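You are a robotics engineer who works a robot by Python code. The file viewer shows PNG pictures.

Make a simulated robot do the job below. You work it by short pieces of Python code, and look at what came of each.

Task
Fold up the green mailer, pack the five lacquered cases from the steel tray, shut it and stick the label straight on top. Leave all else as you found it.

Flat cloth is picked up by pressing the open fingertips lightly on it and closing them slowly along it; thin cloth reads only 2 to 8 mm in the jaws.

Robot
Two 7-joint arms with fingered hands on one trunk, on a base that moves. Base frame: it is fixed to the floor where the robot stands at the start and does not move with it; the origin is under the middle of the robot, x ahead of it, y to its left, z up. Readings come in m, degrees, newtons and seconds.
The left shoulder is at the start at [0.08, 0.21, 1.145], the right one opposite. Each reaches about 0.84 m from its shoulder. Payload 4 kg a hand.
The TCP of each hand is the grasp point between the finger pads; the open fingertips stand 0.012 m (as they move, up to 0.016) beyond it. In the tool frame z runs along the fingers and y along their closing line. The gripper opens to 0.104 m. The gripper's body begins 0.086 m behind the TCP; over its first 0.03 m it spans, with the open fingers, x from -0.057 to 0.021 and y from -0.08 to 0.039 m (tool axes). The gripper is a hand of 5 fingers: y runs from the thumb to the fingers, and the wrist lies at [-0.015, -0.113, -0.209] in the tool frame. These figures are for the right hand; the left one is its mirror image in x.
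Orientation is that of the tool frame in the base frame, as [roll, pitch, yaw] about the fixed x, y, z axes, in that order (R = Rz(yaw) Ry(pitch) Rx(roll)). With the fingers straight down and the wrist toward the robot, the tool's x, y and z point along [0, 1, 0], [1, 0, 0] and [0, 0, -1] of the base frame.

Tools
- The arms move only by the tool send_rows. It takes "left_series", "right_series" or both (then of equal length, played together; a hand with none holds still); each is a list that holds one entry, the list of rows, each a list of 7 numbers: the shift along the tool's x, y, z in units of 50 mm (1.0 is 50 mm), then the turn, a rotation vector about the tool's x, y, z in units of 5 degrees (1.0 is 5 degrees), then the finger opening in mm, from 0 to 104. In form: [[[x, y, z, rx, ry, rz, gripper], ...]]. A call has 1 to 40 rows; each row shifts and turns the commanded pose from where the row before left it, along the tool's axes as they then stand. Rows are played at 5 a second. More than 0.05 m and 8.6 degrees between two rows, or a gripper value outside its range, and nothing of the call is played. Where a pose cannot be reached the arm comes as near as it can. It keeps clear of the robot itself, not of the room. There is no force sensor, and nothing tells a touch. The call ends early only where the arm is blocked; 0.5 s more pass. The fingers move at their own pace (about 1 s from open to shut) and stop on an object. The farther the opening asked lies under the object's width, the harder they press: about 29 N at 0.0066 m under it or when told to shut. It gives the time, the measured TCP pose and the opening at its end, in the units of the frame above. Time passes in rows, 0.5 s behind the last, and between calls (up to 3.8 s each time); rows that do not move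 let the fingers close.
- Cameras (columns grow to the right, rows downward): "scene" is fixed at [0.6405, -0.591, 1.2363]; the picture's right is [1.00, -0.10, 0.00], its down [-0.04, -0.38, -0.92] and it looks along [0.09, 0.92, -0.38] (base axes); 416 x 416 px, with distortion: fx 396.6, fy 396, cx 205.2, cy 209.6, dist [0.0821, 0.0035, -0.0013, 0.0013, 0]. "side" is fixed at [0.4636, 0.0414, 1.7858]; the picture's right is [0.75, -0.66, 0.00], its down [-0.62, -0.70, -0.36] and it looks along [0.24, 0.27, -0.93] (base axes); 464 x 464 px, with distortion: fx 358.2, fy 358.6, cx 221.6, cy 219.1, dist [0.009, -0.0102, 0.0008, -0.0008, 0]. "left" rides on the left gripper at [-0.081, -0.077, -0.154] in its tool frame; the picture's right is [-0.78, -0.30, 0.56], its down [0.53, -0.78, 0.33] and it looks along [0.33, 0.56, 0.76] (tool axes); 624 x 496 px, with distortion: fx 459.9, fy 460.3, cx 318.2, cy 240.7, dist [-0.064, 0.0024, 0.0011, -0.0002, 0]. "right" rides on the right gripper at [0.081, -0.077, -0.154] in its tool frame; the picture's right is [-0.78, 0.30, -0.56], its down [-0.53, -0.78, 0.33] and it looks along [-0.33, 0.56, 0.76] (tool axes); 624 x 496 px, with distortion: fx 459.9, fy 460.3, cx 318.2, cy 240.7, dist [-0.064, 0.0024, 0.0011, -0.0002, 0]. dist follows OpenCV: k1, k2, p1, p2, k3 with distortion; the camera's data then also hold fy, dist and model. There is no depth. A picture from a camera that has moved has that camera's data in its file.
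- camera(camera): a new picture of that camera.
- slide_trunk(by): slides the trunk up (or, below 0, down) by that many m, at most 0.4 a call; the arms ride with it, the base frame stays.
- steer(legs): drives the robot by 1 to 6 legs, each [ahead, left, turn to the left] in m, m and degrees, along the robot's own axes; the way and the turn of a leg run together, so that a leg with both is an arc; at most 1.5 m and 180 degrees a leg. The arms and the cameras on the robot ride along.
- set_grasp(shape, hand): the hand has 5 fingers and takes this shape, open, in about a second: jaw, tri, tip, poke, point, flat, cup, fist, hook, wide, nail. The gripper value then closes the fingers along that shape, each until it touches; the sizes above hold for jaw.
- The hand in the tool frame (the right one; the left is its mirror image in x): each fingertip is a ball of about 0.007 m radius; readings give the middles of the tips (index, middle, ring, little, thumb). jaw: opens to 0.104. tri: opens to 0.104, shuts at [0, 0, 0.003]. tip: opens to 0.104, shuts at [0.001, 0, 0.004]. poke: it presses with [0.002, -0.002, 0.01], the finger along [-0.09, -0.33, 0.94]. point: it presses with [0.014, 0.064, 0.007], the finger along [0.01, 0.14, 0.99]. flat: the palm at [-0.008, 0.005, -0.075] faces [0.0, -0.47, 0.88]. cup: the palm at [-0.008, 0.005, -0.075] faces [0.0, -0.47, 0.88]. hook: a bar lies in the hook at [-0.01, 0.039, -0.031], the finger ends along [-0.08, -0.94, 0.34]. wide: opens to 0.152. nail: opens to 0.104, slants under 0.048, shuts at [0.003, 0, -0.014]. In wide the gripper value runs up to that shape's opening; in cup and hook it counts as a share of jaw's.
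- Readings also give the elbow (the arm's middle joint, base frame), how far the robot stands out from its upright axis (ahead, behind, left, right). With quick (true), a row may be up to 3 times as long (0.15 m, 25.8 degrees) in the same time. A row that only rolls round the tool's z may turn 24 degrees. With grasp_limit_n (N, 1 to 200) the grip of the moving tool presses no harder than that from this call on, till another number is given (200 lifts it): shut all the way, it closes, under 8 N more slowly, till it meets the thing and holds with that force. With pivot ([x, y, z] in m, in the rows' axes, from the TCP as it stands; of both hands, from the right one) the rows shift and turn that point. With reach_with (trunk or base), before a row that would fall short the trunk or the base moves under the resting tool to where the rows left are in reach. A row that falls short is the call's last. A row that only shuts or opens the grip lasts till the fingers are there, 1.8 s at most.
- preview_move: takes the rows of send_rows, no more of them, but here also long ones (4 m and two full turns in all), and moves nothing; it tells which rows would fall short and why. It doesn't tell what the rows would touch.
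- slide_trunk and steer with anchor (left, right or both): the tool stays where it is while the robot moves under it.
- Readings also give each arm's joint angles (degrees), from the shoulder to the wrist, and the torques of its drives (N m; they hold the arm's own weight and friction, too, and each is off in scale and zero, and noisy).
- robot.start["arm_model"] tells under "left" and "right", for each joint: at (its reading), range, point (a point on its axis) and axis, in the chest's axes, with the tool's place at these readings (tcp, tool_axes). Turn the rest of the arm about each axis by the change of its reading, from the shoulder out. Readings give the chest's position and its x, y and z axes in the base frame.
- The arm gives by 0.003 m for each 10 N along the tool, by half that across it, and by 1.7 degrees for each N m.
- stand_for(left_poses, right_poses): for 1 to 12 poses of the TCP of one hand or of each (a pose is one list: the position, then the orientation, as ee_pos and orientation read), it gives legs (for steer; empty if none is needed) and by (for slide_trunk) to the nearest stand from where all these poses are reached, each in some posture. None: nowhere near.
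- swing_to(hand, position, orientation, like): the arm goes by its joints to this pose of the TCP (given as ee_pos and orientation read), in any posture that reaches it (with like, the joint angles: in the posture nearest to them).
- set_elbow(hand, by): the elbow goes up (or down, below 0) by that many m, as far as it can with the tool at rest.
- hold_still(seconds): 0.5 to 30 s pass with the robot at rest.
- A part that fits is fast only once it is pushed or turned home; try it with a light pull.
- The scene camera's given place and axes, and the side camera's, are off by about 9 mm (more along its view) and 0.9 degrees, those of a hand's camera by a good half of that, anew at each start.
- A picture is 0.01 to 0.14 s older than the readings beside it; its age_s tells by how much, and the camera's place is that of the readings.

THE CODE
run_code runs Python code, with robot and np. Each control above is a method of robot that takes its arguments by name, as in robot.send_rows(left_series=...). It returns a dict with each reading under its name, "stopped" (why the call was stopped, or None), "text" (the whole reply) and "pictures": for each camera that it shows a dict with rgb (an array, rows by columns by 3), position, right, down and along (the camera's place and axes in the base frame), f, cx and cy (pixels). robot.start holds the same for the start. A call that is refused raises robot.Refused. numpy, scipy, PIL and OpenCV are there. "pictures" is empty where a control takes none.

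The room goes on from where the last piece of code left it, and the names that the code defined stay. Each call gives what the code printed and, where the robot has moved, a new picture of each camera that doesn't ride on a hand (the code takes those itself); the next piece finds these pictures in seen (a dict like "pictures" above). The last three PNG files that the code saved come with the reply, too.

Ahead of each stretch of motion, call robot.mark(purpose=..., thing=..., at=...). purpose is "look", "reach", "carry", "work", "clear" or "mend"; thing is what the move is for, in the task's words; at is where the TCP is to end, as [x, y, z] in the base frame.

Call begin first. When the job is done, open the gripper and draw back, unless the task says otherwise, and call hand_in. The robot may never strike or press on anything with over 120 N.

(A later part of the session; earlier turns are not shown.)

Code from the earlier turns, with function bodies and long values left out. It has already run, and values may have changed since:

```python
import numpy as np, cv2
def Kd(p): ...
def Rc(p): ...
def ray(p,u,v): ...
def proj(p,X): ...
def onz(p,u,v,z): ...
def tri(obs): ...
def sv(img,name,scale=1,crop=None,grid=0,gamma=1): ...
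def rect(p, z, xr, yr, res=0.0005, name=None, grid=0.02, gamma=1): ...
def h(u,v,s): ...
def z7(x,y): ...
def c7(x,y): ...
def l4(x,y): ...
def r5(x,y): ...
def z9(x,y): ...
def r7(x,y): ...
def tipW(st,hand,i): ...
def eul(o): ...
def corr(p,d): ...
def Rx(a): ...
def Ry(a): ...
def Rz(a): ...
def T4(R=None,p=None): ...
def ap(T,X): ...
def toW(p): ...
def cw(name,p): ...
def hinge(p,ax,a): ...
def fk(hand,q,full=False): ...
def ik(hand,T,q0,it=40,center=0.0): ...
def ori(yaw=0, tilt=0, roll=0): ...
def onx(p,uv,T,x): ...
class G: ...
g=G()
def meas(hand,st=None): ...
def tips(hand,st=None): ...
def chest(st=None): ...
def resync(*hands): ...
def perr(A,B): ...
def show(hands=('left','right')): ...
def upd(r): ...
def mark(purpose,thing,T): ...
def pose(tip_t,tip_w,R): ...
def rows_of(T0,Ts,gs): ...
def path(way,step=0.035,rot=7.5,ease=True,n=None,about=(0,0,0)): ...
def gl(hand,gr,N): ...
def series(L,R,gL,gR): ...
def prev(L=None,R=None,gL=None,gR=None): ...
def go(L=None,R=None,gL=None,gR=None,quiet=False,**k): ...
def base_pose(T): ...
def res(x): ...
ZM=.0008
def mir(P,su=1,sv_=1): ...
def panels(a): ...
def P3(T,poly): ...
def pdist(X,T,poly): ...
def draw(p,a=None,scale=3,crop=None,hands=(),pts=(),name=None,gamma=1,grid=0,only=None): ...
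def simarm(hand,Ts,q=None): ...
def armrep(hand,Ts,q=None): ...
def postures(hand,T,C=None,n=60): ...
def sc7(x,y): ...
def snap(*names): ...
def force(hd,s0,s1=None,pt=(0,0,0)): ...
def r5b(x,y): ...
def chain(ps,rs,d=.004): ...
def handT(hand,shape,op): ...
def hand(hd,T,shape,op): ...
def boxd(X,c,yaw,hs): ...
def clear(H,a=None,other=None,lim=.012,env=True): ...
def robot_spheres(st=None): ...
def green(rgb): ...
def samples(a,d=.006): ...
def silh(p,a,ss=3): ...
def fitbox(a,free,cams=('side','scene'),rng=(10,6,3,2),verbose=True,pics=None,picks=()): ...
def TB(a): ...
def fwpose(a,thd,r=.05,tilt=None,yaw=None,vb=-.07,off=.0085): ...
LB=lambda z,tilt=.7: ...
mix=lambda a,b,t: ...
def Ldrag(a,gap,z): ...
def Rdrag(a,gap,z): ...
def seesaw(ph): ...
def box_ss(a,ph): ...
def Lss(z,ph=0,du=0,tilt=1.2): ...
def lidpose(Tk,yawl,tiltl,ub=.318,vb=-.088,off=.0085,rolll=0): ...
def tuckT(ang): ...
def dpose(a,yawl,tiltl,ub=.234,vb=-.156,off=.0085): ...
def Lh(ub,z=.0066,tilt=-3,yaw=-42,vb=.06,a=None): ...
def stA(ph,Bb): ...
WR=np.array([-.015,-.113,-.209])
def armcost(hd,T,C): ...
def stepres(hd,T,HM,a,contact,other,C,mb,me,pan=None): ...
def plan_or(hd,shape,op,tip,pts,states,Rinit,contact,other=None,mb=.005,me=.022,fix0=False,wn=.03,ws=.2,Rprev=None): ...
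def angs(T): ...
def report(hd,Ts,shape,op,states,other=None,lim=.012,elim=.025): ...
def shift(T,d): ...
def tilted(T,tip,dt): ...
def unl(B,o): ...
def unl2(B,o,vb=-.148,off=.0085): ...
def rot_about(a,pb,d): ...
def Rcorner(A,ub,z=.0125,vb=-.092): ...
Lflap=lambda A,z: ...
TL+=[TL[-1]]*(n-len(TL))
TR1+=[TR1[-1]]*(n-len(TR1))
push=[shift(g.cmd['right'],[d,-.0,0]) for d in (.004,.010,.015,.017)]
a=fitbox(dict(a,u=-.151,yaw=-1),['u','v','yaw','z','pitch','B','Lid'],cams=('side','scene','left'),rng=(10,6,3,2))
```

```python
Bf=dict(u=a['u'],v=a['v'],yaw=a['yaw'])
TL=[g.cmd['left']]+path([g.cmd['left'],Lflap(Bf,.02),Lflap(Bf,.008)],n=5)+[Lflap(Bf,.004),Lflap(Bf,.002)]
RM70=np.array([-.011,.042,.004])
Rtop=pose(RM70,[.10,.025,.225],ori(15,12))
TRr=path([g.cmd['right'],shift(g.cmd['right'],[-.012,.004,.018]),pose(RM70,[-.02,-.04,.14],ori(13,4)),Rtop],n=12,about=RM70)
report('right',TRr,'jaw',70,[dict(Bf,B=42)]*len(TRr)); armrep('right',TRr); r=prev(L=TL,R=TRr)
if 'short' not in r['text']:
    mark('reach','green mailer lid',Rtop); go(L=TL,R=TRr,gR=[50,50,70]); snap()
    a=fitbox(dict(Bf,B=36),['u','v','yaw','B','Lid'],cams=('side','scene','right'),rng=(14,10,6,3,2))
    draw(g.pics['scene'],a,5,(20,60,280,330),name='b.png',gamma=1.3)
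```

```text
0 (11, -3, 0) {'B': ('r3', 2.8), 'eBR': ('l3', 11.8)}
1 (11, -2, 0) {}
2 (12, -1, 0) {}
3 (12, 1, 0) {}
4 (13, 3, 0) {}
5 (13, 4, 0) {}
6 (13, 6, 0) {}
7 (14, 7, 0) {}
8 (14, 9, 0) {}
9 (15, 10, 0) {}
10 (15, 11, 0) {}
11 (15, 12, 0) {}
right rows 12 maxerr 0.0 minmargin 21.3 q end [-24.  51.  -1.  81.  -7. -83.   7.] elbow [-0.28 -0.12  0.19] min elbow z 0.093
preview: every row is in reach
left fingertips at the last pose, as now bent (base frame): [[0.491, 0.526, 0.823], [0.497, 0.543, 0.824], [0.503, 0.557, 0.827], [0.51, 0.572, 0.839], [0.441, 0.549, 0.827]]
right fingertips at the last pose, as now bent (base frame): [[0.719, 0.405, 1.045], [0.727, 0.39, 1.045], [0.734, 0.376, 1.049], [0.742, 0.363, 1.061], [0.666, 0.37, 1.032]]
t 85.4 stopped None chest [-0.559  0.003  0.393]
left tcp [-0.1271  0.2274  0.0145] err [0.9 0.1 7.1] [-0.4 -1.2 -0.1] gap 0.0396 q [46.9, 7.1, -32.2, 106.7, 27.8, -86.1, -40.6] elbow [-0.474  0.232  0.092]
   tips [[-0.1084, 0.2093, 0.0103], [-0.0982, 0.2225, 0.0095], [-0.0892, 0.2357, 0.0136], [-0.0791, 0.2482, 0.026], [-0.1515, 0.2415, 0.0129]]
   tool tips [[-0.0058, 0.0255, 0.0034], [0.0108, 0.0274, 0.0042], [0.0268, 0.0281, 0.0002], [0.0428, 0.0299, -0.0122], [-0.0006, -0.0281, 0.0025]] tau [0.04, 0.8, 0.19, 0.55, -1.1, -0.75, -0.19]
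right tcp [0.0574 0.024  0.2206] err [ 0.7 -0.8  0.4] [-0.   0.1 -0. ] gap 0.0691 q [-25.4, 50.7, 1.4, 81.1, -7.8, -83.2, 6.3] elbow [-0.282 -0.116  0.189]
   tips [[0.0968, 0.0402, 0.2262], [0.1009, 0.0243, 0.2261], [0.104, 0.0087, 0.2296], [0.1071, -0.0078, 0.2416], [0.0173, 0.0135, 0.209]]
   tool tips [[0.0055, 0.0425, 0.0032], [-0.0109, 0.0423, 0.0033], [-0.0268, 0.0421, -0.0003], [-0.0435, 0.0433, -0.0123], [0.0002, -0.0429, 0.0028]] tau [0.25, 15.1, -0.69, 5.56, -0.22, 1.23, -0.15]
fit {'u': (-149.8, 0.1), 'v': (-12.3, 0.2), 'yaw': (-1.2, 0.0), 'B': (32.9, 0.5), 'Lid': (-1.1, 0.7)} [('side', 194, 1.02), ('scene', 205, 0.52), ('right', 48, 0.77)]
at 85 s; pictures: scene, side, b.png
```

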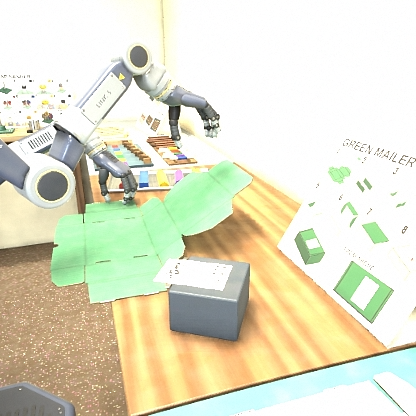

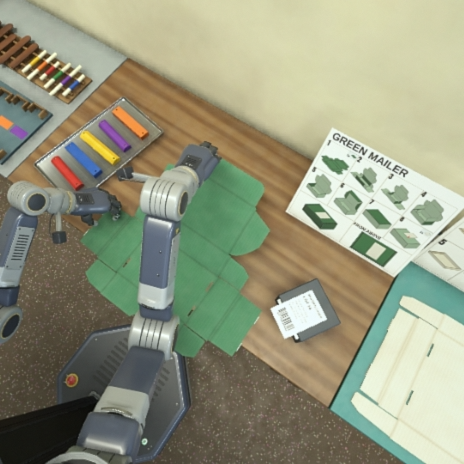

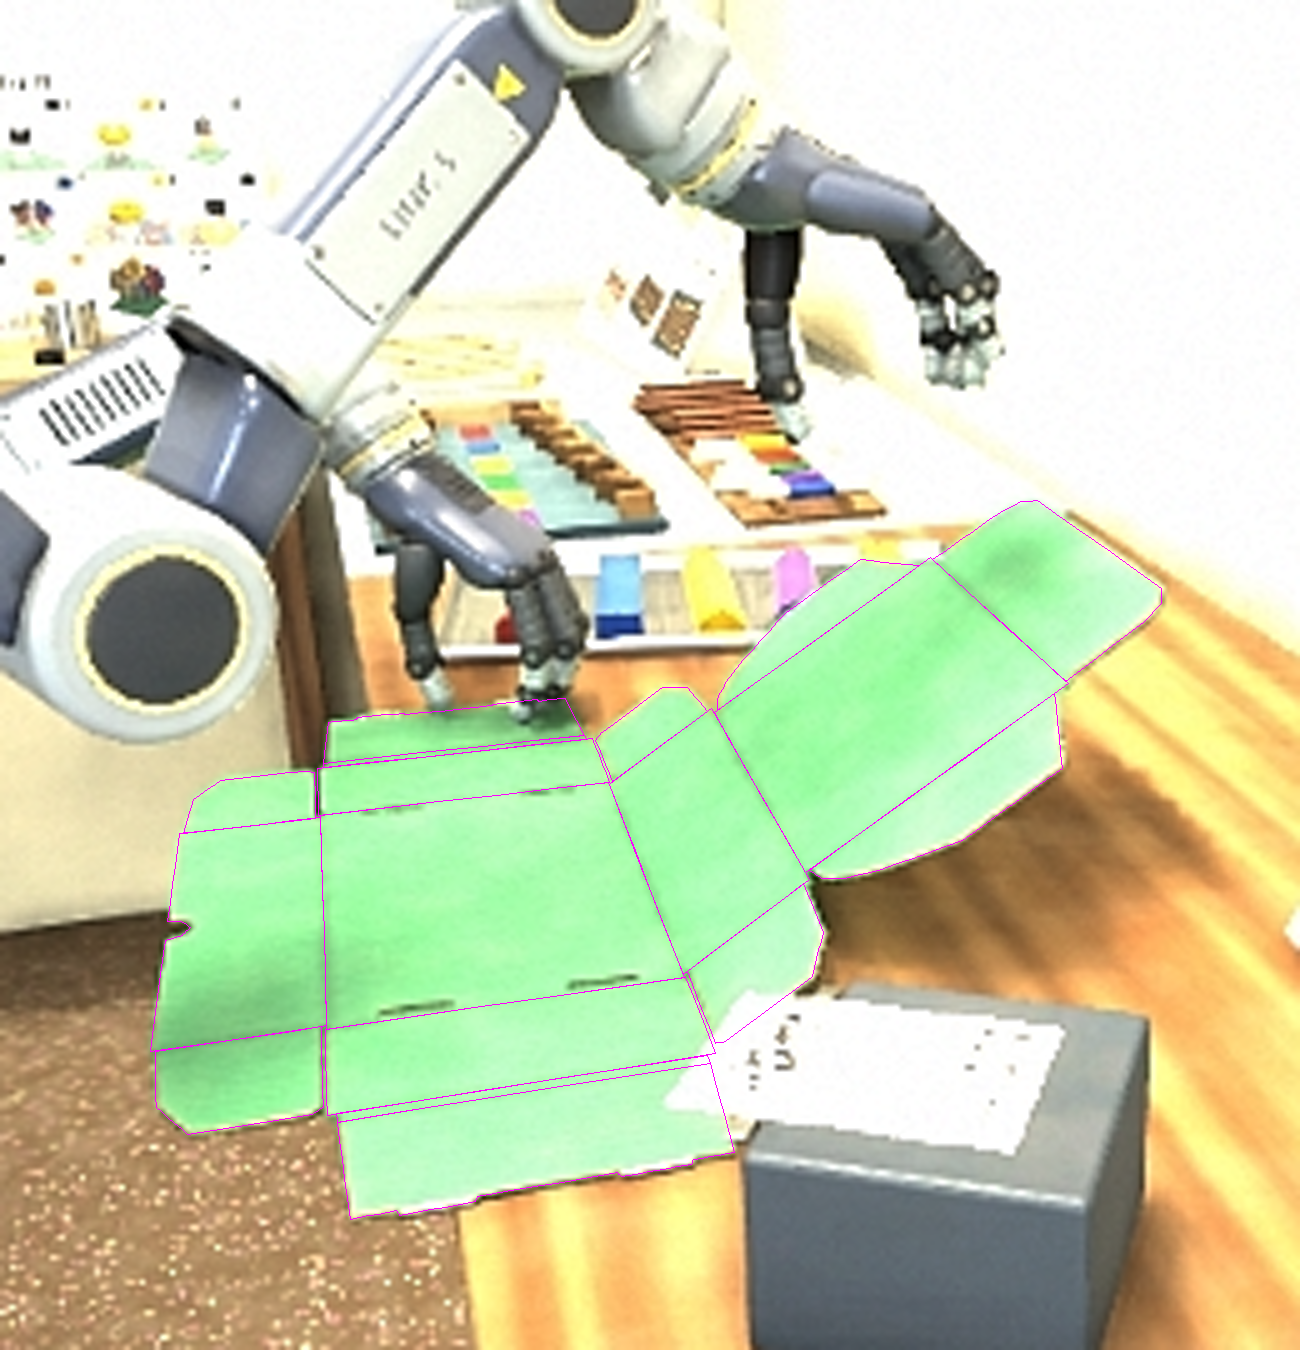

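```python
p0=dict(g.pics)
upd(robot.hold_still(seconds=6)); snap()
a2=fitbox(a,['u','v','yaw','B','Lid'],cams=('side','scene','right'),rng=(4,3,2))
for c in ('right','left'):
    A=cv2.cvtColor(p0[c]['rgb'],cv2.COLOR_RGB2GRAY).astype(float); Bq=cv2.cvtColor(g.pics[c]['rgb'],cv2.COLOR_RGB2GRAY).astype(float); Bq*=A.mean()/Bq.mean()
    sv(np.repeat(np.clip(128+3*(Bq-A),0,255).astype(np.uint8)[...,None],3,2),c+'.png',1)
sv(g.pics['right']['rgb'],'a.png',1)
```

```text
fit {'u': (-149.8, 0.1), 'v': (-12.3, 0.2), 'yaw': (-1.2, 0.0), 'B': (32.8, 0.4), 'Lid': (-1.0, 0.6)} [('side', 194, 1.03), ('scene', 210, 0.54), ('right', 46, 0.94)]
at 91 s; pictures: scene, side, right.png, left.png, a.png
```

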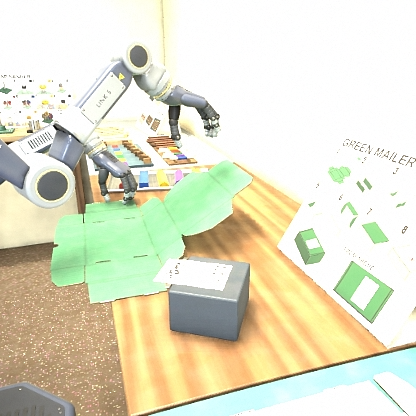

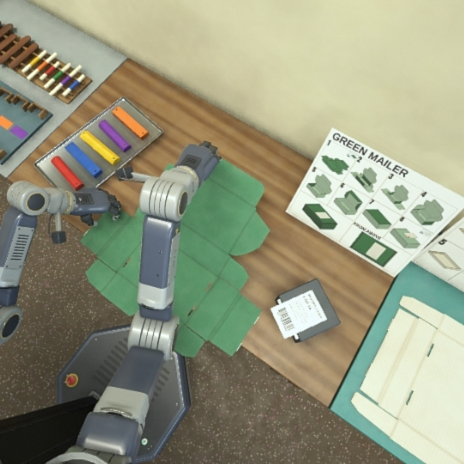

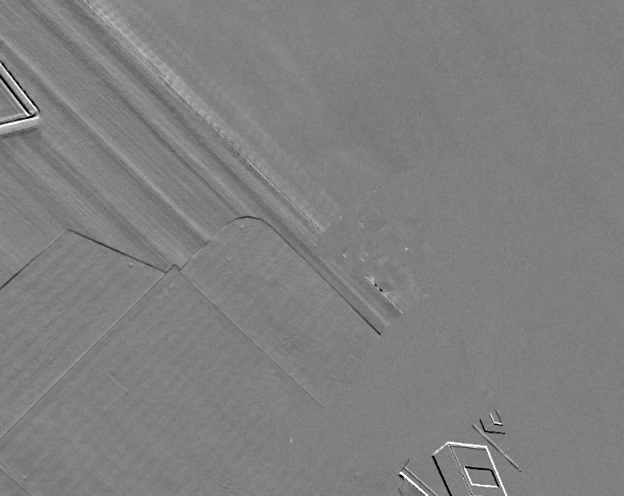

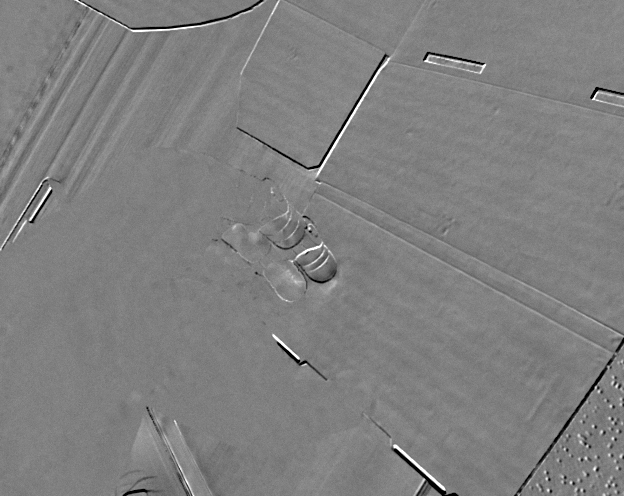

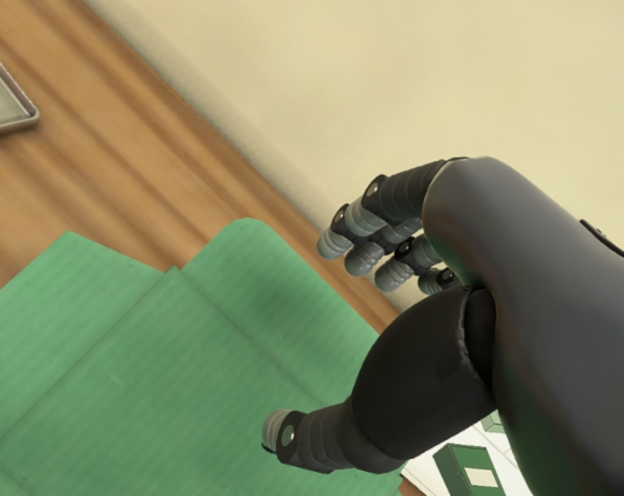

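```python
snap('side','scene','left','right')
print(Bf)
A=fitbox(dict(Bf,B=33,Lid=-1),['u','v','yaw','B','Lid'])
draw(g.pics['side'],A,2.5,(40,40,424,400),name='a.png')
draw(g.pics['scene'],A,3,(60,90,380,360),name='b.png')
im=np.hstack([g.pics['left']['rgb'],g.pics['right']['rgb']]); sv(im,'c.png')
show()
import inspect
```

```text
{'u': -0.14936263886709059, 'v': -0.012183034586381631, 'yaw': -1.1820486890925423}
fit {'u': (-149.9, 0.1), 'v': (-12.6, 0.2), 'yaw': (-1.2, 0.0), 'B': (33.1, 0.4), 'Lid': (-1.5, 0.6)} [('side', 194, 1.01), ('scene', 208, 0.52)]
t 91.4 stopped None chest [-0.559  0.005  0.393]
left tcp [-0.1279  0.2279  0.0148] err [0.1 0.6 7.4] [-0.4 -1.  -0.1] gap 0.0401 q [47.0, 7.1, -32.2, 106.7, 27.9, -86.3, -40.7] elbow [-0.477  0.238  0.096]
   tips [[-0.1082, 0.2095, 0.01], [-0.099, 0.223, 0.0097], [-0.09, 0.2362, 0.0138], [-0.0799, 0.2487, 0.0262], [-0.1523, 0.242, 0.0132]]
   tool tips [[-0.0055, 0.0266, 0.0039], [0.0108, 0.0274, 0.0042], [0.0268, 0.0281, 0.0002], [0.0428, 0.0299, -0.0122], [-0.0006, -0.0281, 0.0025]] tau [-0.46, 1.32, -0.09, 0.52, -0.77, -0.35, -0.15]
right tcp [0.0571 0.024  0.2203] err [ 0.4 -0.7  0.1] [-0.  0. -0.] gap 0.0691 q [-25.4, 50.7, 1.4, 81.0, -7.8, -83.1, 6.3] elbow [-0.282 -0.116  0.189]
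   tips [[0.0965, 0.0402, 0.226], [0.1006, 0.0243, 0.2259], [0.1037, 0.0087, 0.2293], [0.1068, -0.0077, 0.2413], [0.0171, 0.0135, 0.2086]]
   tool tips [[0.0055, 0.0425, 0.0032], [-0.0109, 0.0423, 0.0033], [-0.0268, 0.0421, -0.0003], [-0.0435, 0.0433, -0.0123], [0.0002, -0.0429, 0.0028]] tau [0.5, 15.24, -0.65, 4.89, -0.18, 1.15, -0.18]
at 91 s; pictures: a.png, b.png, c.png
```

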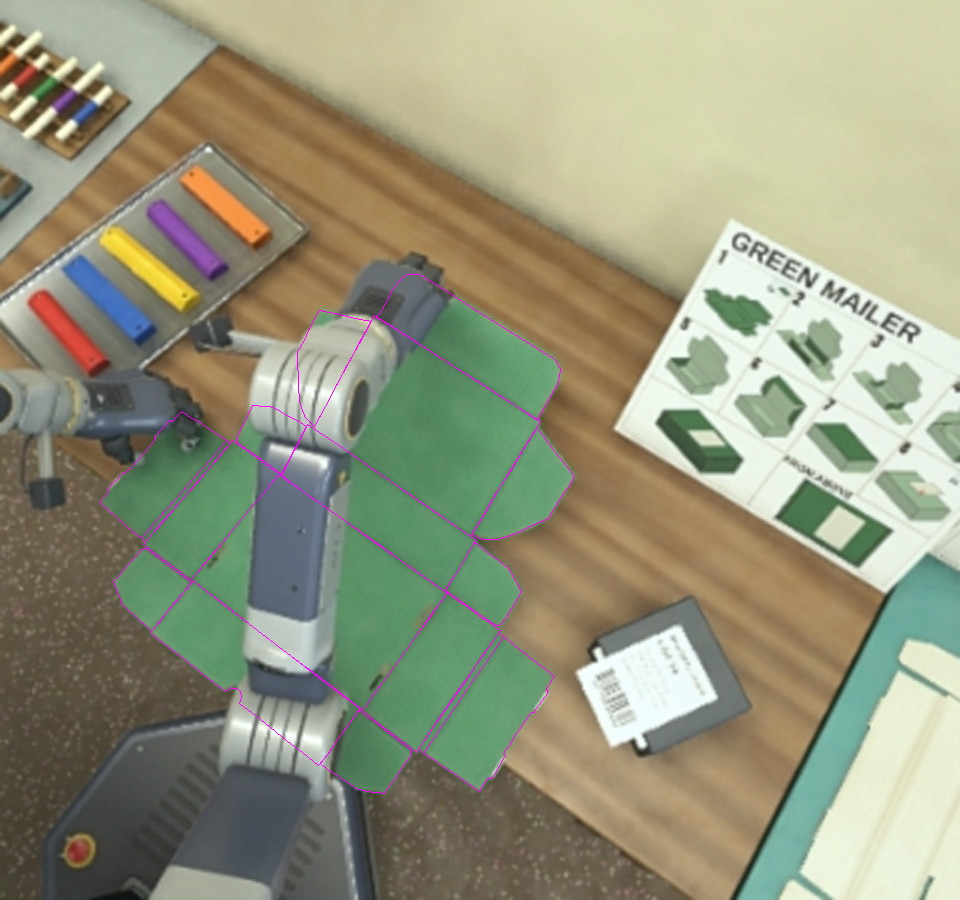

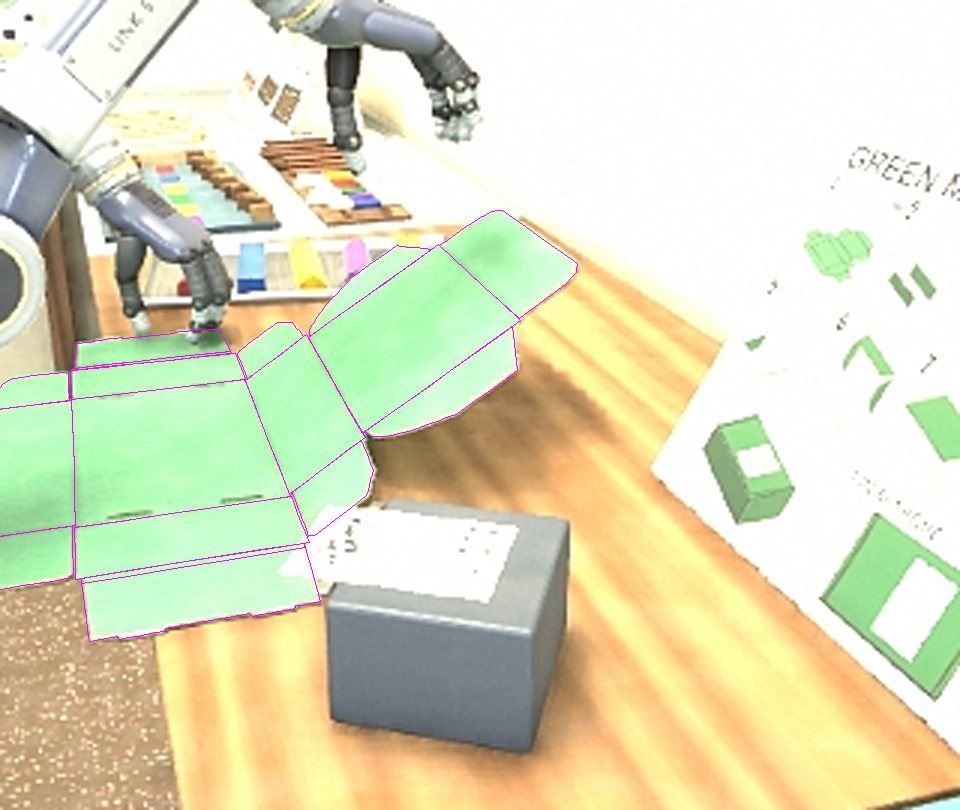

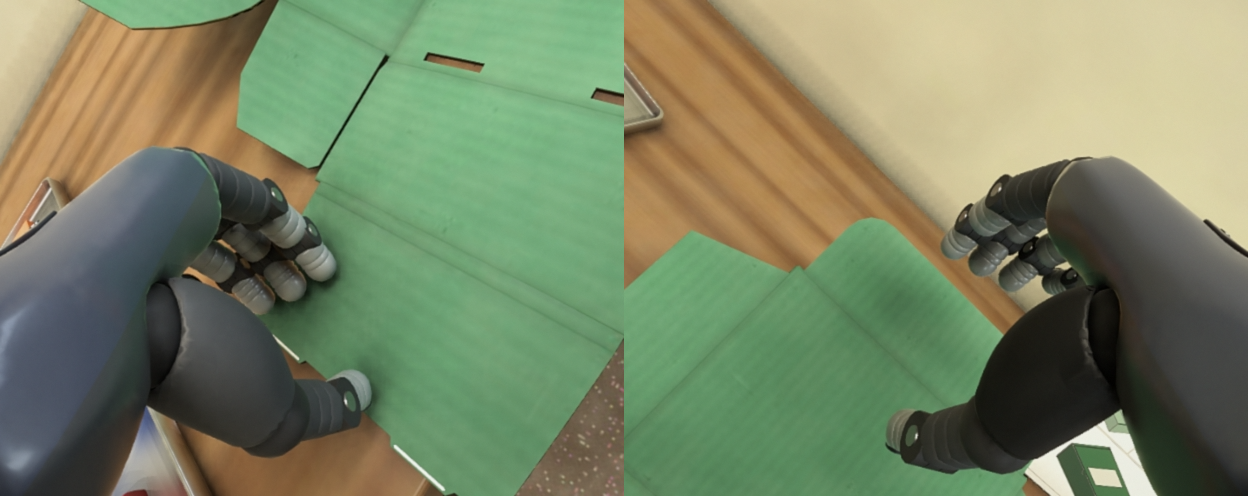

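```python
import time
A0={k:A[k] for k in ('u','v','yaw')}
def stB(B,dl=None):
    if dl is None: dl=np.interp(B,[33,60,105,146,170],[-1.5,3,9,12,12])
    return dict(A0,B=B,Lid=dl,Tuck=max(0,dl)*.15)
def tuckpt(a,d,vb,off):
    T=panels(a)['Tuck'][0]; return ap(T,[.351-d,vb,ZM-off])
def mindist(H,a,keys):
    pn=panels(a); return min((pdist(H[0],*pn[k])-H[1]).min() for k in keys)
def settle(H,f,lo,hi,keys):
    # largest parameter at which the hand still touches, searched from hi downward
    x=hi
    while x>lo and mindist(H,f(x),keys)>0: x-=.5
    return x
def hookpose(B,yaw,tilt,vb=.05,d=.024,roll=0):
    a=stB(B); R=ori(yaw,tilt,roll); E=tuckpt(a,0,vb,0); n=-panels(a)['Tuck'][0][:3,2]
    # tip at depth d under the edge for low angles, on the outer face for high ones
    w=np.clip((B-40)/50,0,1); p=(1-w)*(E+[.012,0,-d])+w*tuckpt(a,d,vb,.008)
    T=pose(RM70,p,R); H0=handT('right','jaw',70); fi=np.array([x[0] in 'imrl' for x in H0[2]])
    dirn=(1-w)*np.array([1,0,0])+w*n; dirn/=np.linalg.norm(dirn)
    for s in np.arange(.03,-.03,-.0005):
        X=ap(shift(T,dirn*s),H0[0][fi])
        if (pdist(X,*panels(a)['Tuck'])-H0[1][fi]).min()<0: break
    return shift(T,dirn*s)
Bs=[34,45,60,75,90,105,120,133,146]
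for name,yaws,tilts in [('a',[10,10,10,12,15,20,25,30,35],[5,5,5,5,5,5,5,5,5]),('b',[10,10,10,15,22,32,42,52,60],[8,8,10,12,15,18,22,26,30]),('c',[10,10,10,10,10,10,10,10,10],[8,8,8,8,8,8,8,8,8])]:
    W_=[hookpose(B_,y,t) for B_,y,t in zip(Bs,yaws,tilts)]
    pre=shift(W_[0],[.012,0,.045]); pre2=shift(W_[0],[.012,0,0])
    Ts=path([g.cmd['right'],pre,pre2]+W_,about=RM70)
    print(name,len(Ts),'end tip',ap(W_[-1],RM70).round(3),'wrist',ap(W_[-1],WR).round(3),'d',np.linalg.norm(ap(W_[-1],WR)-[-.48,-.21,.393]).round(3))
    armrep('right',Ts); prev(R=Ts)
    report('right',W_,'jaw',70,[stB(b) for b in Bs],hand('left',g.cmd['left'],'jaw',40))
```

```text
a 23 end tip [-0.298  0.041  0.117] wrist [-0.437 -0.062  0.315] d 0.173
right rows 23 maxerr 0.0 minmargin 3.1 q end [-80.  -7.   6. 140. -24. -97.  28.] elbow [-0.49 -0.26  0.1 ] min elbow z 0.092
preview: every row is in reach
right fingertips at the last pose, as now bent (base frame): [[0.333, 0.33, 0.938], [0.345, 0.319, 0.939], [0.357, 0.308, 0.942], [0.369, 0.298, 0.955], [0.281, 0.263, 0.931]]
0 (10, 5, 0) {'Lid': ('t3', 7.0), 'Tuck': ('i2', -0.2)}
1 (10, 5, 0) {'Tuck': ('i2', -0.0)}
2 (10, 5, 0) {'Tuck': ('i2', -0.2)}
3 (12, 5, 0) {'Tuck': ('i2', -0.1)}
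4 (15, 5, 0) {'Tuck': ('i3', -0.4)}
5 (20, 5, 0) {'Tuck': ('i3', -0.2)}
6 (25, 5, 0) {'Tuck': ('i3', -0.1)}
7 (30, 5, 0) {'Tuck': ('i3', -0.4)}
8 (35, 5, 0) {'Tuck': ('i3', -0.4)}
b 23 end tip [-0.297  0.041  0.119] wrist [-0.414 -0.17   0.226] d 0.184
right rows 23 maxerr 0.0 minmargin 1.1 q end [-56. -46.  11. 137.  34. -27. -28.] elbow [-0.61 -0.39  0.2 ] min elbow z 0.092
preview: right hand would fall short: row 19, 20, 21, 22, 23 (row 19: the arm would meet the robot's body; short by 0.023 m and 4.0 degrees; another posture of the arm reaches the last pose; with reach_with the robot looks for a place from which the rows are in reach)
right fingertips at the last pose, as now bent (base frame): [[0.33, 0.324, 0.94], [0.346, 0.319, 0.941], [0.361, 0.313, 0.944], [0.374, 0.304, 0.956], [0.314, 0.252, 0.898]]
0 (10, 8, 0) {'Lid': ('t3', 2.3), 'Tuck': ('i2', -0.1)}
1 (10, 8, 0) {'Tuck': ('i2', -0.4)}
2 (10, 10, 0) {'Tuck': ('i2', -0.0)}
3 (15, 12, 0) {'Tuck': ('i2', -0.1)}
4 (22, 15, 0) {'Tuck': ('i3', -0.4)}
5 (32, 18, 0) {'Tuck': ('i3', -0.1)}
6 (42, 22, 0) {'Tuck': ('i3', -0.3)}
7 (52, 26, 0) {'Tuck': ('i3', -0.2)}
8 (60, 30, 0) {'Tuck': ('i3', -0.1)}
c 23 end tip [-0.299  0.041  0.115] wrist [-0.478  0.005  0.304] d 0.232
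right rows 23 maxerr 0.0 minmargin 1.1 q end [ -83.    4.   -7.  127.  -48. -112.   53.] elbow [-0.48 -0.21  0.09] min elbow z 0.092
preview: every row is in reach
right fingertips at the last pose, as now bent (base frame): [[0.338, 0.335, 0.936], [0.344, 0.319, 0.937], [0.35, 0.304, 0.94], [0.357, 0.29, 0.953], [0.263, 0.296, 0.925]]
0 (10, 8, 0) {'Lid': ('t3', 2.3), 'Tuck': ('i2', -0.1)}
1 (10, 8, 0) {'Tuck': ('i2', -0.4)}
2 (10, 8, 0) {'Tuck': ('i2', -0.1)}
3 (10, 8, 0) {'Tuck': ('i2', -0.3)}
4 (10, 8, 0) {'Tuck': ('i3', -0.0)}
5 (10, 8, 0) {'Tuck': ('i3', -0.1)}
6 (10, 8, 0) {'Tuck': ('i3', -0.0)}
7 (10, 8, 0) {'Tuck': ('i3', -0.3)}
8 (10, 8, 0) {'Tuck': ('i3', -0.1)}
at 91 s; pictures: scene, side
```

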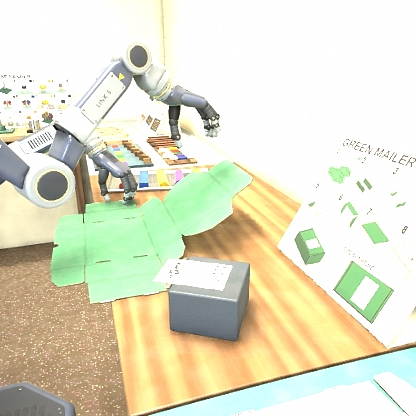

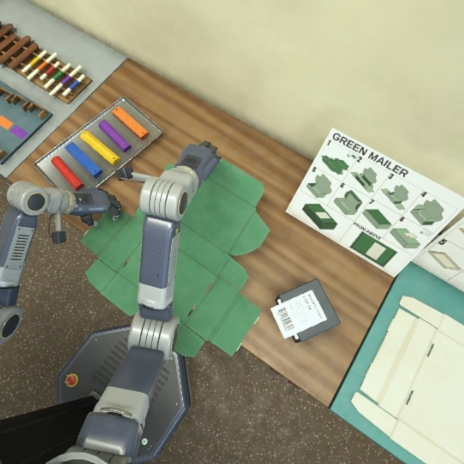

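```python
Bs=[34,45,60,75,90,105,120,133,146]
yaws=[10,10,10,11,12,14,16,18,20]; tilts=[4,5,6,7,7,7,7,7,7]
WA=[hookpose(B_,y,t) for B_,y,t in zip(Bs,yaws,tilts)]
HL=hand('left',g.cmd['left'],'jaw',40)
for b in (60,90,110,130,146,160,170): print(b,clear(HL,stB(b),lim=.04,env=False))
pre=shift(WA[0],[.008,0,.055]); pre2=shift(WA[0],[.011,0,.004])
Ts=path([g.cmd['right'],pre,pre2]+WA[:6],about=RM70)
print(len(Ts)); report('right',Ts[:7],'jaw',70,[stB(33)]*7)
r=prev(R=Ts)
if 'short' not in r['text']:
    k=[i for i,T in enumerate(Ts) if mindist(hand('right',T,'jaw',70),stB(33),['Tuck','Lid'])<.002]
    print(k)
    mark('work','back wall of the green mailer',Ts[-1])
    go(R=Ts); snap('side','scene','left','right')
    A1=fitbox(stB(105),['u','v','yaw','B','Lid','Tuck'])
    draw(g.pics['side'],A1,2.5,(40,40,424,400),name='a.png')
    draw(g.pics['scene'],A1,3,(20,20,340,330),name='b.png')
    sv(np.hstack([g.pics['left']['rgb'],g.pics['right']['rgb']]),'c.png')
```

```text
60 {'eBL': ('m1', 35.8), 'OL': ('i3', 23.9), 'ML': ('i3', 18.0), 'IL': ('i3', -6.5)}
90 {'eBL': ('i1', 26.5), 'OL': ('i3', 23.9), 'ML': ('i3', 18.0), 'IL': ('i3', -6.5)}
110 {'eBL': ('i1', 19.2), 'OL': ('i3', 23.9), 'ML': ('i3', 18.0), 'IL': ('i3', -6.5)}
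130 {'eBL': ('i1', 19.4), 'OL': ('i3', 23.9), 'ML': ('i3', 18.0), 'IL': ('i3', -6.5)}
146 {'eBL': ('i2', 21.5), 'OL': ('i3', 23.9), 'ML': ('i3', 18.0), 'IL': ('i3', -6.5)}
160 {'eBL': ('i2', 23.0), 'OL': ('i3', 23.9), 'ML': ('i3', 18.0), 'IL': ('i3', -6.5)}
170 {'eBL': ('i2', 24.2), 'OL': ('i3', 23.9), 'ML': ('i3', 18.0), 'IL': ('i3', -6.5)}
17
0 (14, 11, 0) {}
1 (13, 8, 0) {}
2 (11, 5, 0) {}
3 (10, 4, 0) {'Tuck': ('i3', 11.7)}
4 (10, 4, 0) {'Lid': ('t3', 9.6), 'Tuck': ('i2', 6.6)}
5 (10, 4, 0) {'Tuck': ('m3', -6.8)}
6 (10, 5, 0) {}
preview: every row is in reach
right fingertips at the last pose, as now bent (base frame): [[0.475, 0.364, 1.061], [0.483, 0.348, 1.062], [0.49, 0.334, 1.065], [0.497, 0.32, 1.078], [0.403, 0.32, 1.051]]
[5]
t 95.9 stopped None chest [-0.56   0.003  0.394]
right tcp [-0.1997  0.0381  0.2391] err [0.7 0.  0.9] [0.1 0.  0.2] gap 0.0685 q [-66.1, 38.5, 15.2, 123.1, -37.7, -115.1, 6.0] elbow [-0.415 -0.048  0.147]
   tips [[-0.1617, 0.054, 0.2403], [-0.1559, 0.0379, 0.241], [-0.1526, 0.0224, 0.2445], [-0.1487, 0.0061, 0.2565], [-0.2407, 0.0279, 0.2311]]
   tool tips [[0.0061, 0.0406, 0.0038], [-0.0109, 0.0423, 0.0033], [-0.0268, 0.0421, -0.0003], [-0.0435, 0.0433, -0.0123], [0.0002, -0.0429, 0.0028]] tau [0.3, 10.09, -1.33, 2.54, 0.11, 0.95, -0.19]
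fit {'u': (-151.8, 0.1), 'v': (-11.1, 0.3), 'yaw': (-1.7, 0.0), 'B': (103.6, 0.1), 'Lid': (10.6, 0.2), 'Tuck': (-2.3, 0.5)} [('side', 274, 0.6), ('scene', 502, 1.01)]
at 96 s; pictures: scene, side, a.png, b.png, c.png
```

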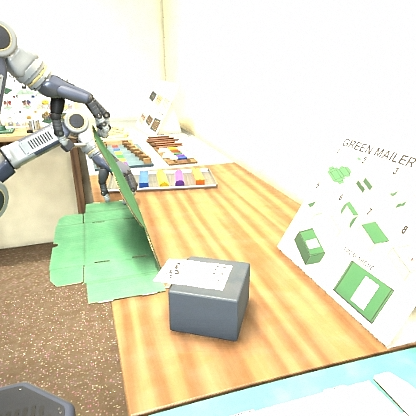

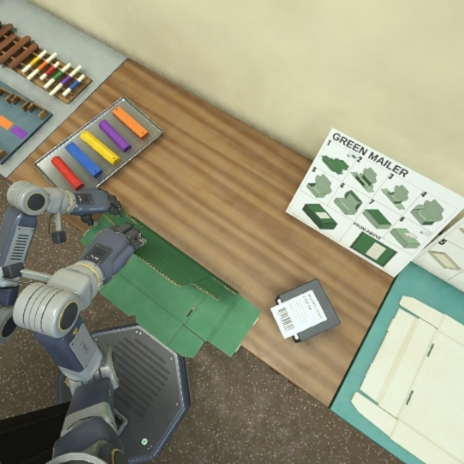

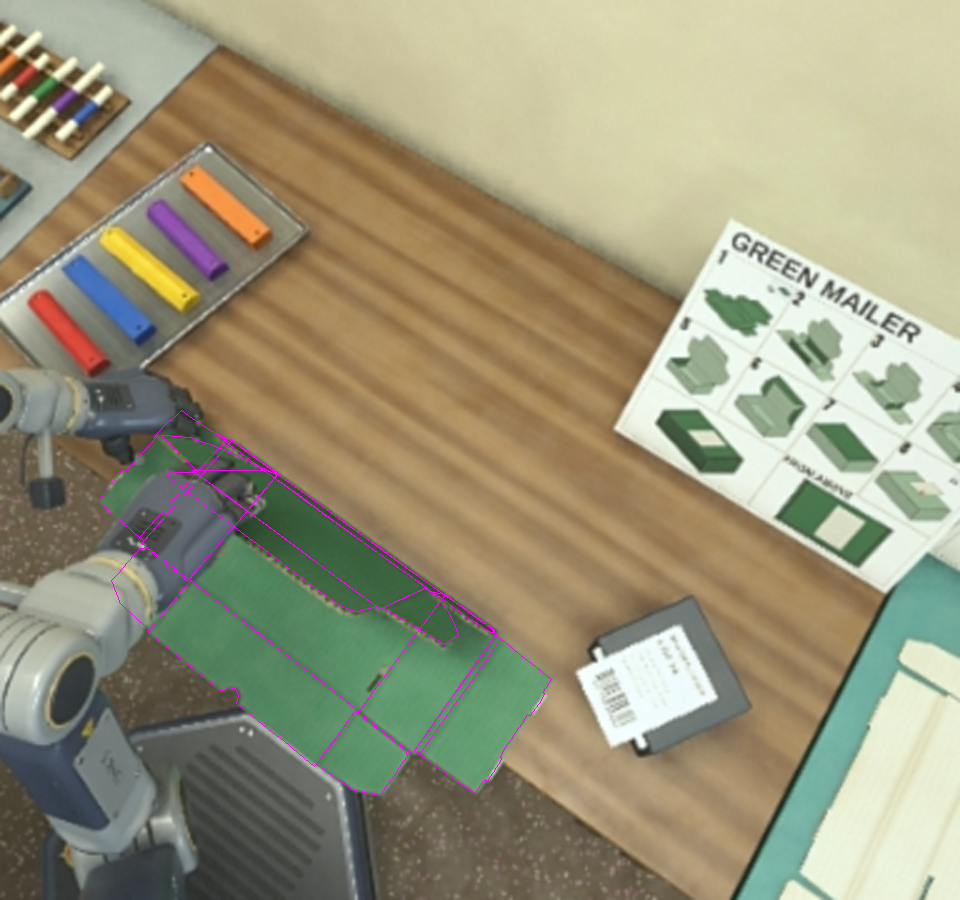

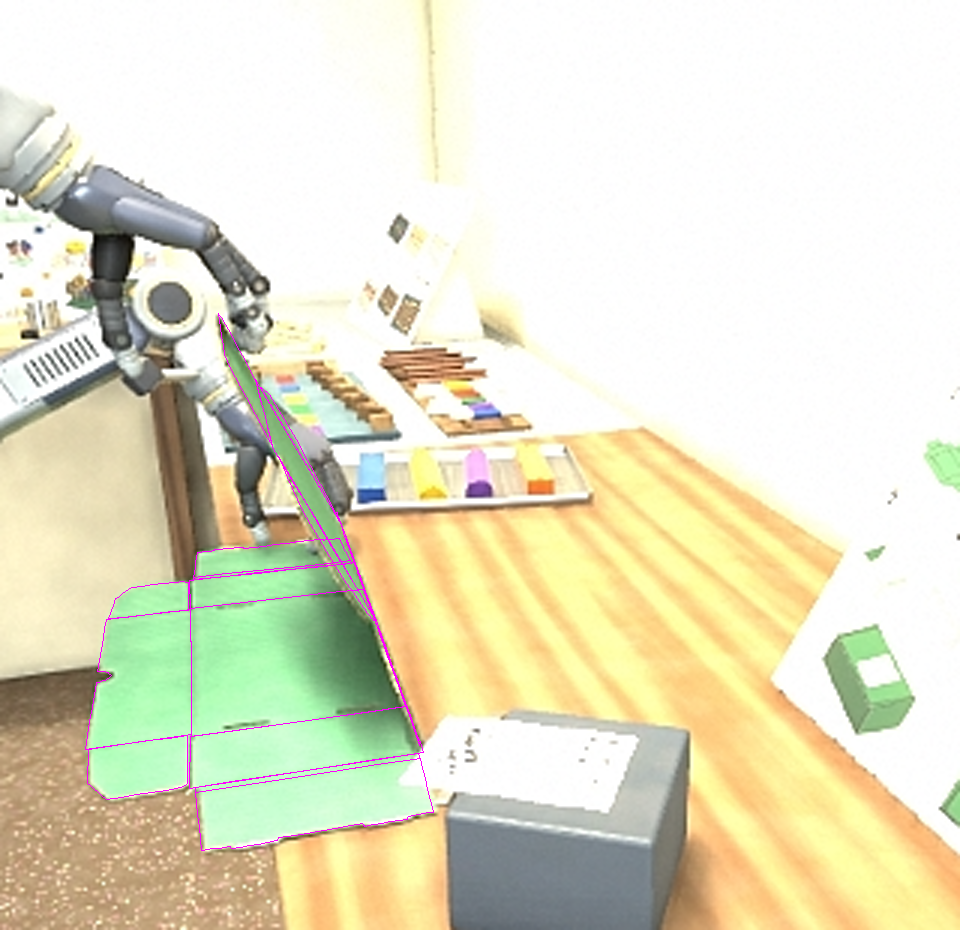

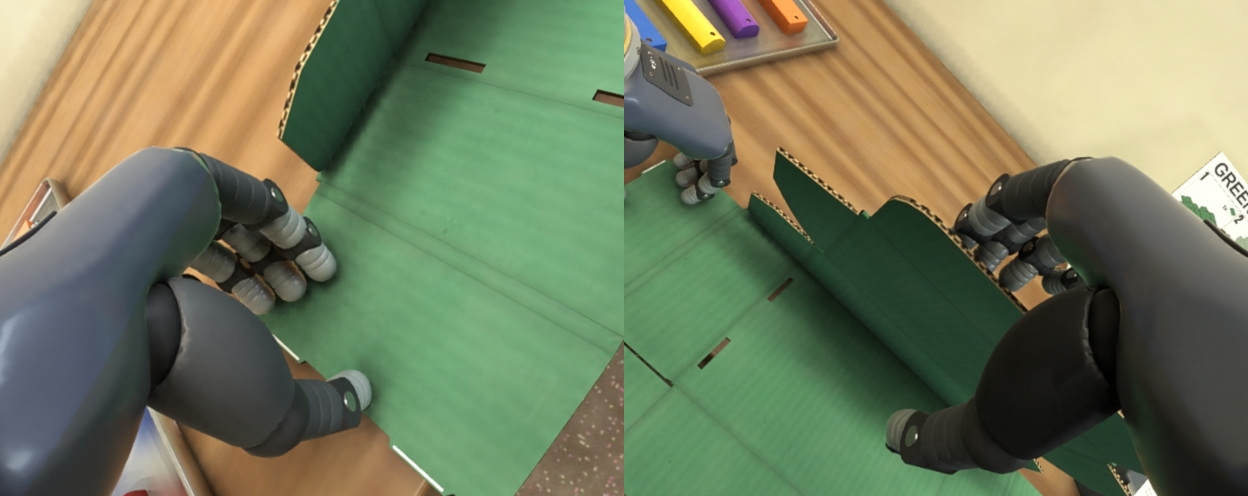

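```python
A0={k:A1[k] for k in ('u','v','yaw')}
def stB(B,dl=None):
    if dl is None: dl=np.interp(B,[33,60,105,146,170],[-1.5,3,9.5,12,12])
    return dict(A0,B=B,Lid=dl,Tuck=0)
WA2=[hookpose(B_,y,t) for B_,y,t in zip([120,133,147],[16,18,20],[7,7,7])]
Ts=path([g.cmd['right']]+WA2,about=RM70)
print(len(Ts)); armrep('right',Ts)
r=prev(R=Ts)
if 'short' not in r['text']:
    mark('work','back wall of the green mailer',Ts[-1])
    go(R=Ts); snap('side','scene','left','right')
    A2=fitbox(stB(146),['u','v','yaw','B','Lid','Tuck'])
    draw(g.pics['side'],A2,2.5,(20,100,404,460),name='a.png')
    draw(g.pics['scene'],A2,3,(0,60,320,330),name='b.png')
    im=np.hstack([np.array(draw(g.pics[c],A2,1)) for c in ('left','right')]); sv(im,'c.png')
```

```text
8
right rows 8 maxerr 0.0 minmargin 0.6 q end [ -71.   -1.  -15.  132.  -41. -105.   45.] elbow [-0.49 -0.23  0.09] min elbow z 0.093
preview: every row is in reach
right fingertips at the last pose, as now bent (base frame): [[0.331, 0.335, 0.934], [0.341, 0.321, 0.935], [0.35, 0.308, 0.938], [0.359, 0.294, 0.951], [0.265, 0.284, 0.925]]
t 98.0 stopped None chest [-0.561  0.002  0.394]
right tcp [-0.3441  0.0383  0.1125] err [ 0.1 -1.1  0.7] [ 0.  -0.1  0. ] gap 0.0689 q [-91.4, -1.7, 5.1, 132.5, -41.1, -104.9, 45.8] elbow [-0.481 -0.236  0.095]
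   tips [[-0.3071, 0.0585, 0.1141], [-0.2997, 0.0426, 0.1148], [-0.2957, 0.0274, 0.118], [-0.2903, 0.0116, 0.1301], [-0.3839, 0.024, 0.1044]]
   tool tips [[0.0063, 0.0416, 0.0036], [-0.0112, 0.0432, 0.0031], [-0.0268, 0.0421, -0.0003], [-0.0435, 0.0433, -0.0123], [0.0002, -0.0429, 0.0028]] tau [-0.29, 3.94, -0.74, 4.1, -0.31, 0.63, -0.2]
fit {'u': (-150.8, 0.1), 'v': (-11.2, 0.3), 'yaw': (-1.6, 0.0), 'B': (138.1, 0.5), 'Lid': (22.2, 0.7), 'Tuck': (5.2, 1.0)} [('side', 236, 0.49), ('scene', 280, 0.5)]
at 98 s; pictures: scene, side, a.png, b.png, c.png
```

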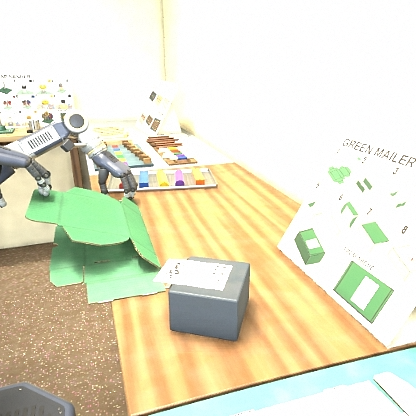

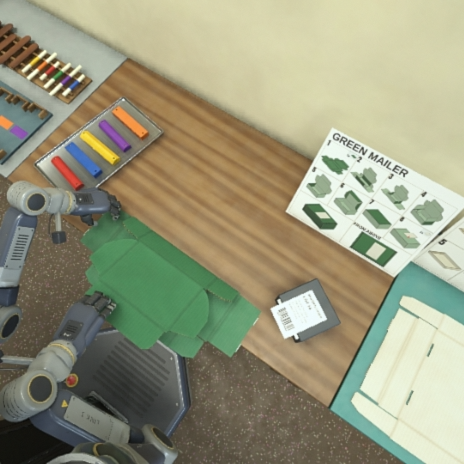

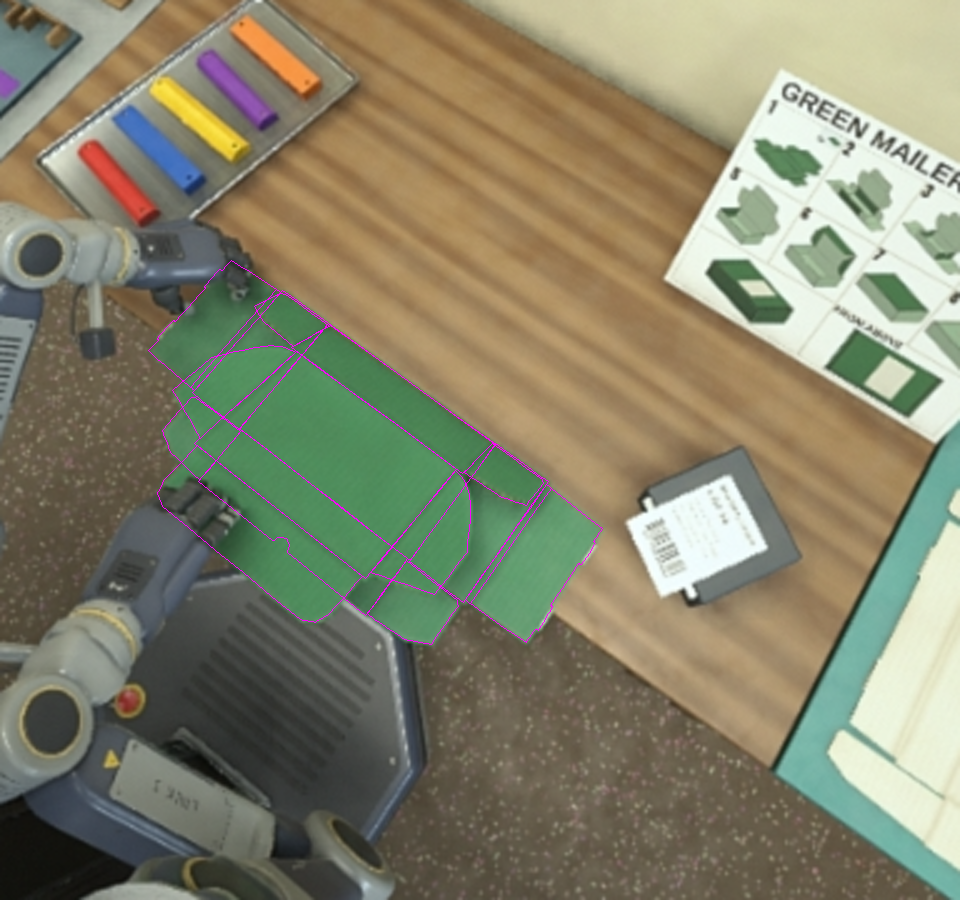

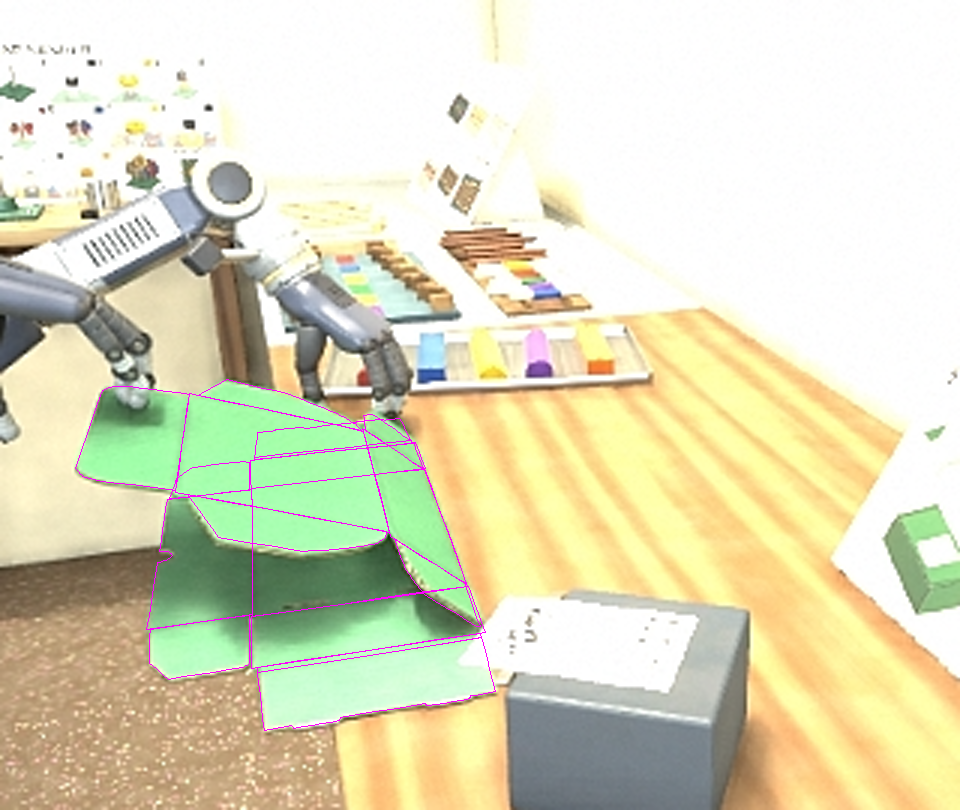

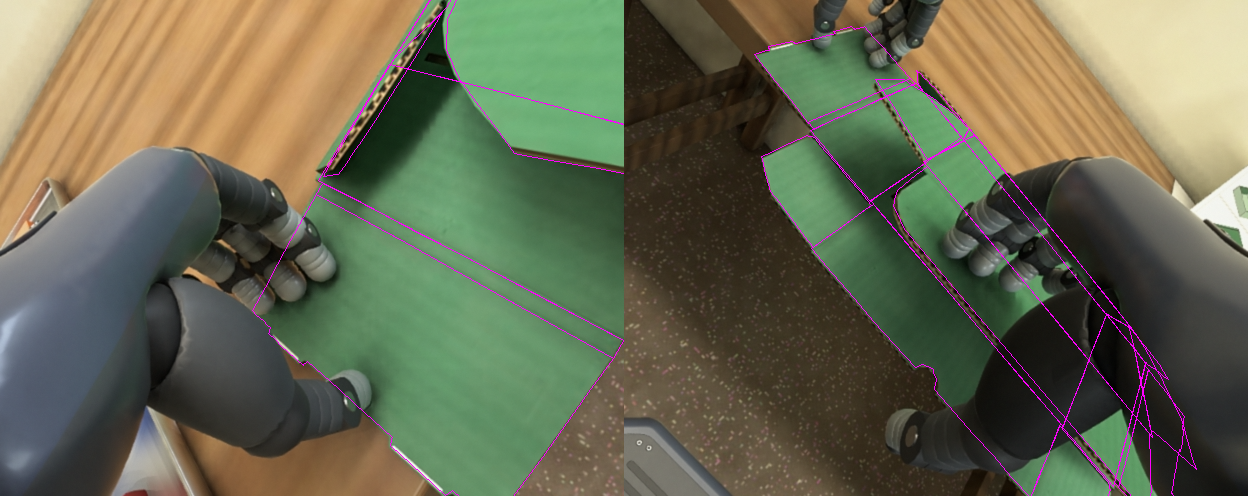

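```python
A2=fitbox(A2,['u','v','yaw','B','Lid','Tuck','pitch','z'],cams=('side','scene','left','right'),rng=(4,3,2))
A2b=fitbox(dict(A2,pitch=0,z=0),['u','v','yaw','B','Lid','Tuck'],cams=('side','scene','left','right'),rng=(4,3,2))
draw(g.pics['left'],A2b,2.5,(280,0,624,260),name='a.png',gamma=.7)
sv(g.pics['scene']['rgb'],'b.png',7,(15,170,175,310),gamma=1.6)
draw(g.pics['scene'],A2b,7,(15,170,175,310),name='c.png',gamma=1.6)
```

```text
fit {'u': (-151.0, 0.1), 'v': (-11.5, 0.2), 'yaw': (-1.6, 0.0), 'B': (137.3, 0.4), 'Lid': (23.1, 0.5), 'Tuck': (5.4, 1.1), 'pitch': (-0.8, 0.1), 'z': (1.3, 0.2)} [('side', 237, 0.49), ('scene', 281, 0.5), ('left', 45, 0.59), ('right', 94, 0.61)]
fit {'u': (-150.8, 0.1), 'v': (-11.2, 0.2), 'yaw': (-1.7, 0.0), 'B': (138.2, 0.3), 'Lid': (22.1, 0.5), 'Tuck': (5.2, 0.9)} [('side', 237, 0.49), ('scene', 280, 0.5), ('left', 31, 1.26), ('right', 93, 0.49)]
at 98 s; pictures: a.png, b.png, c.png
```

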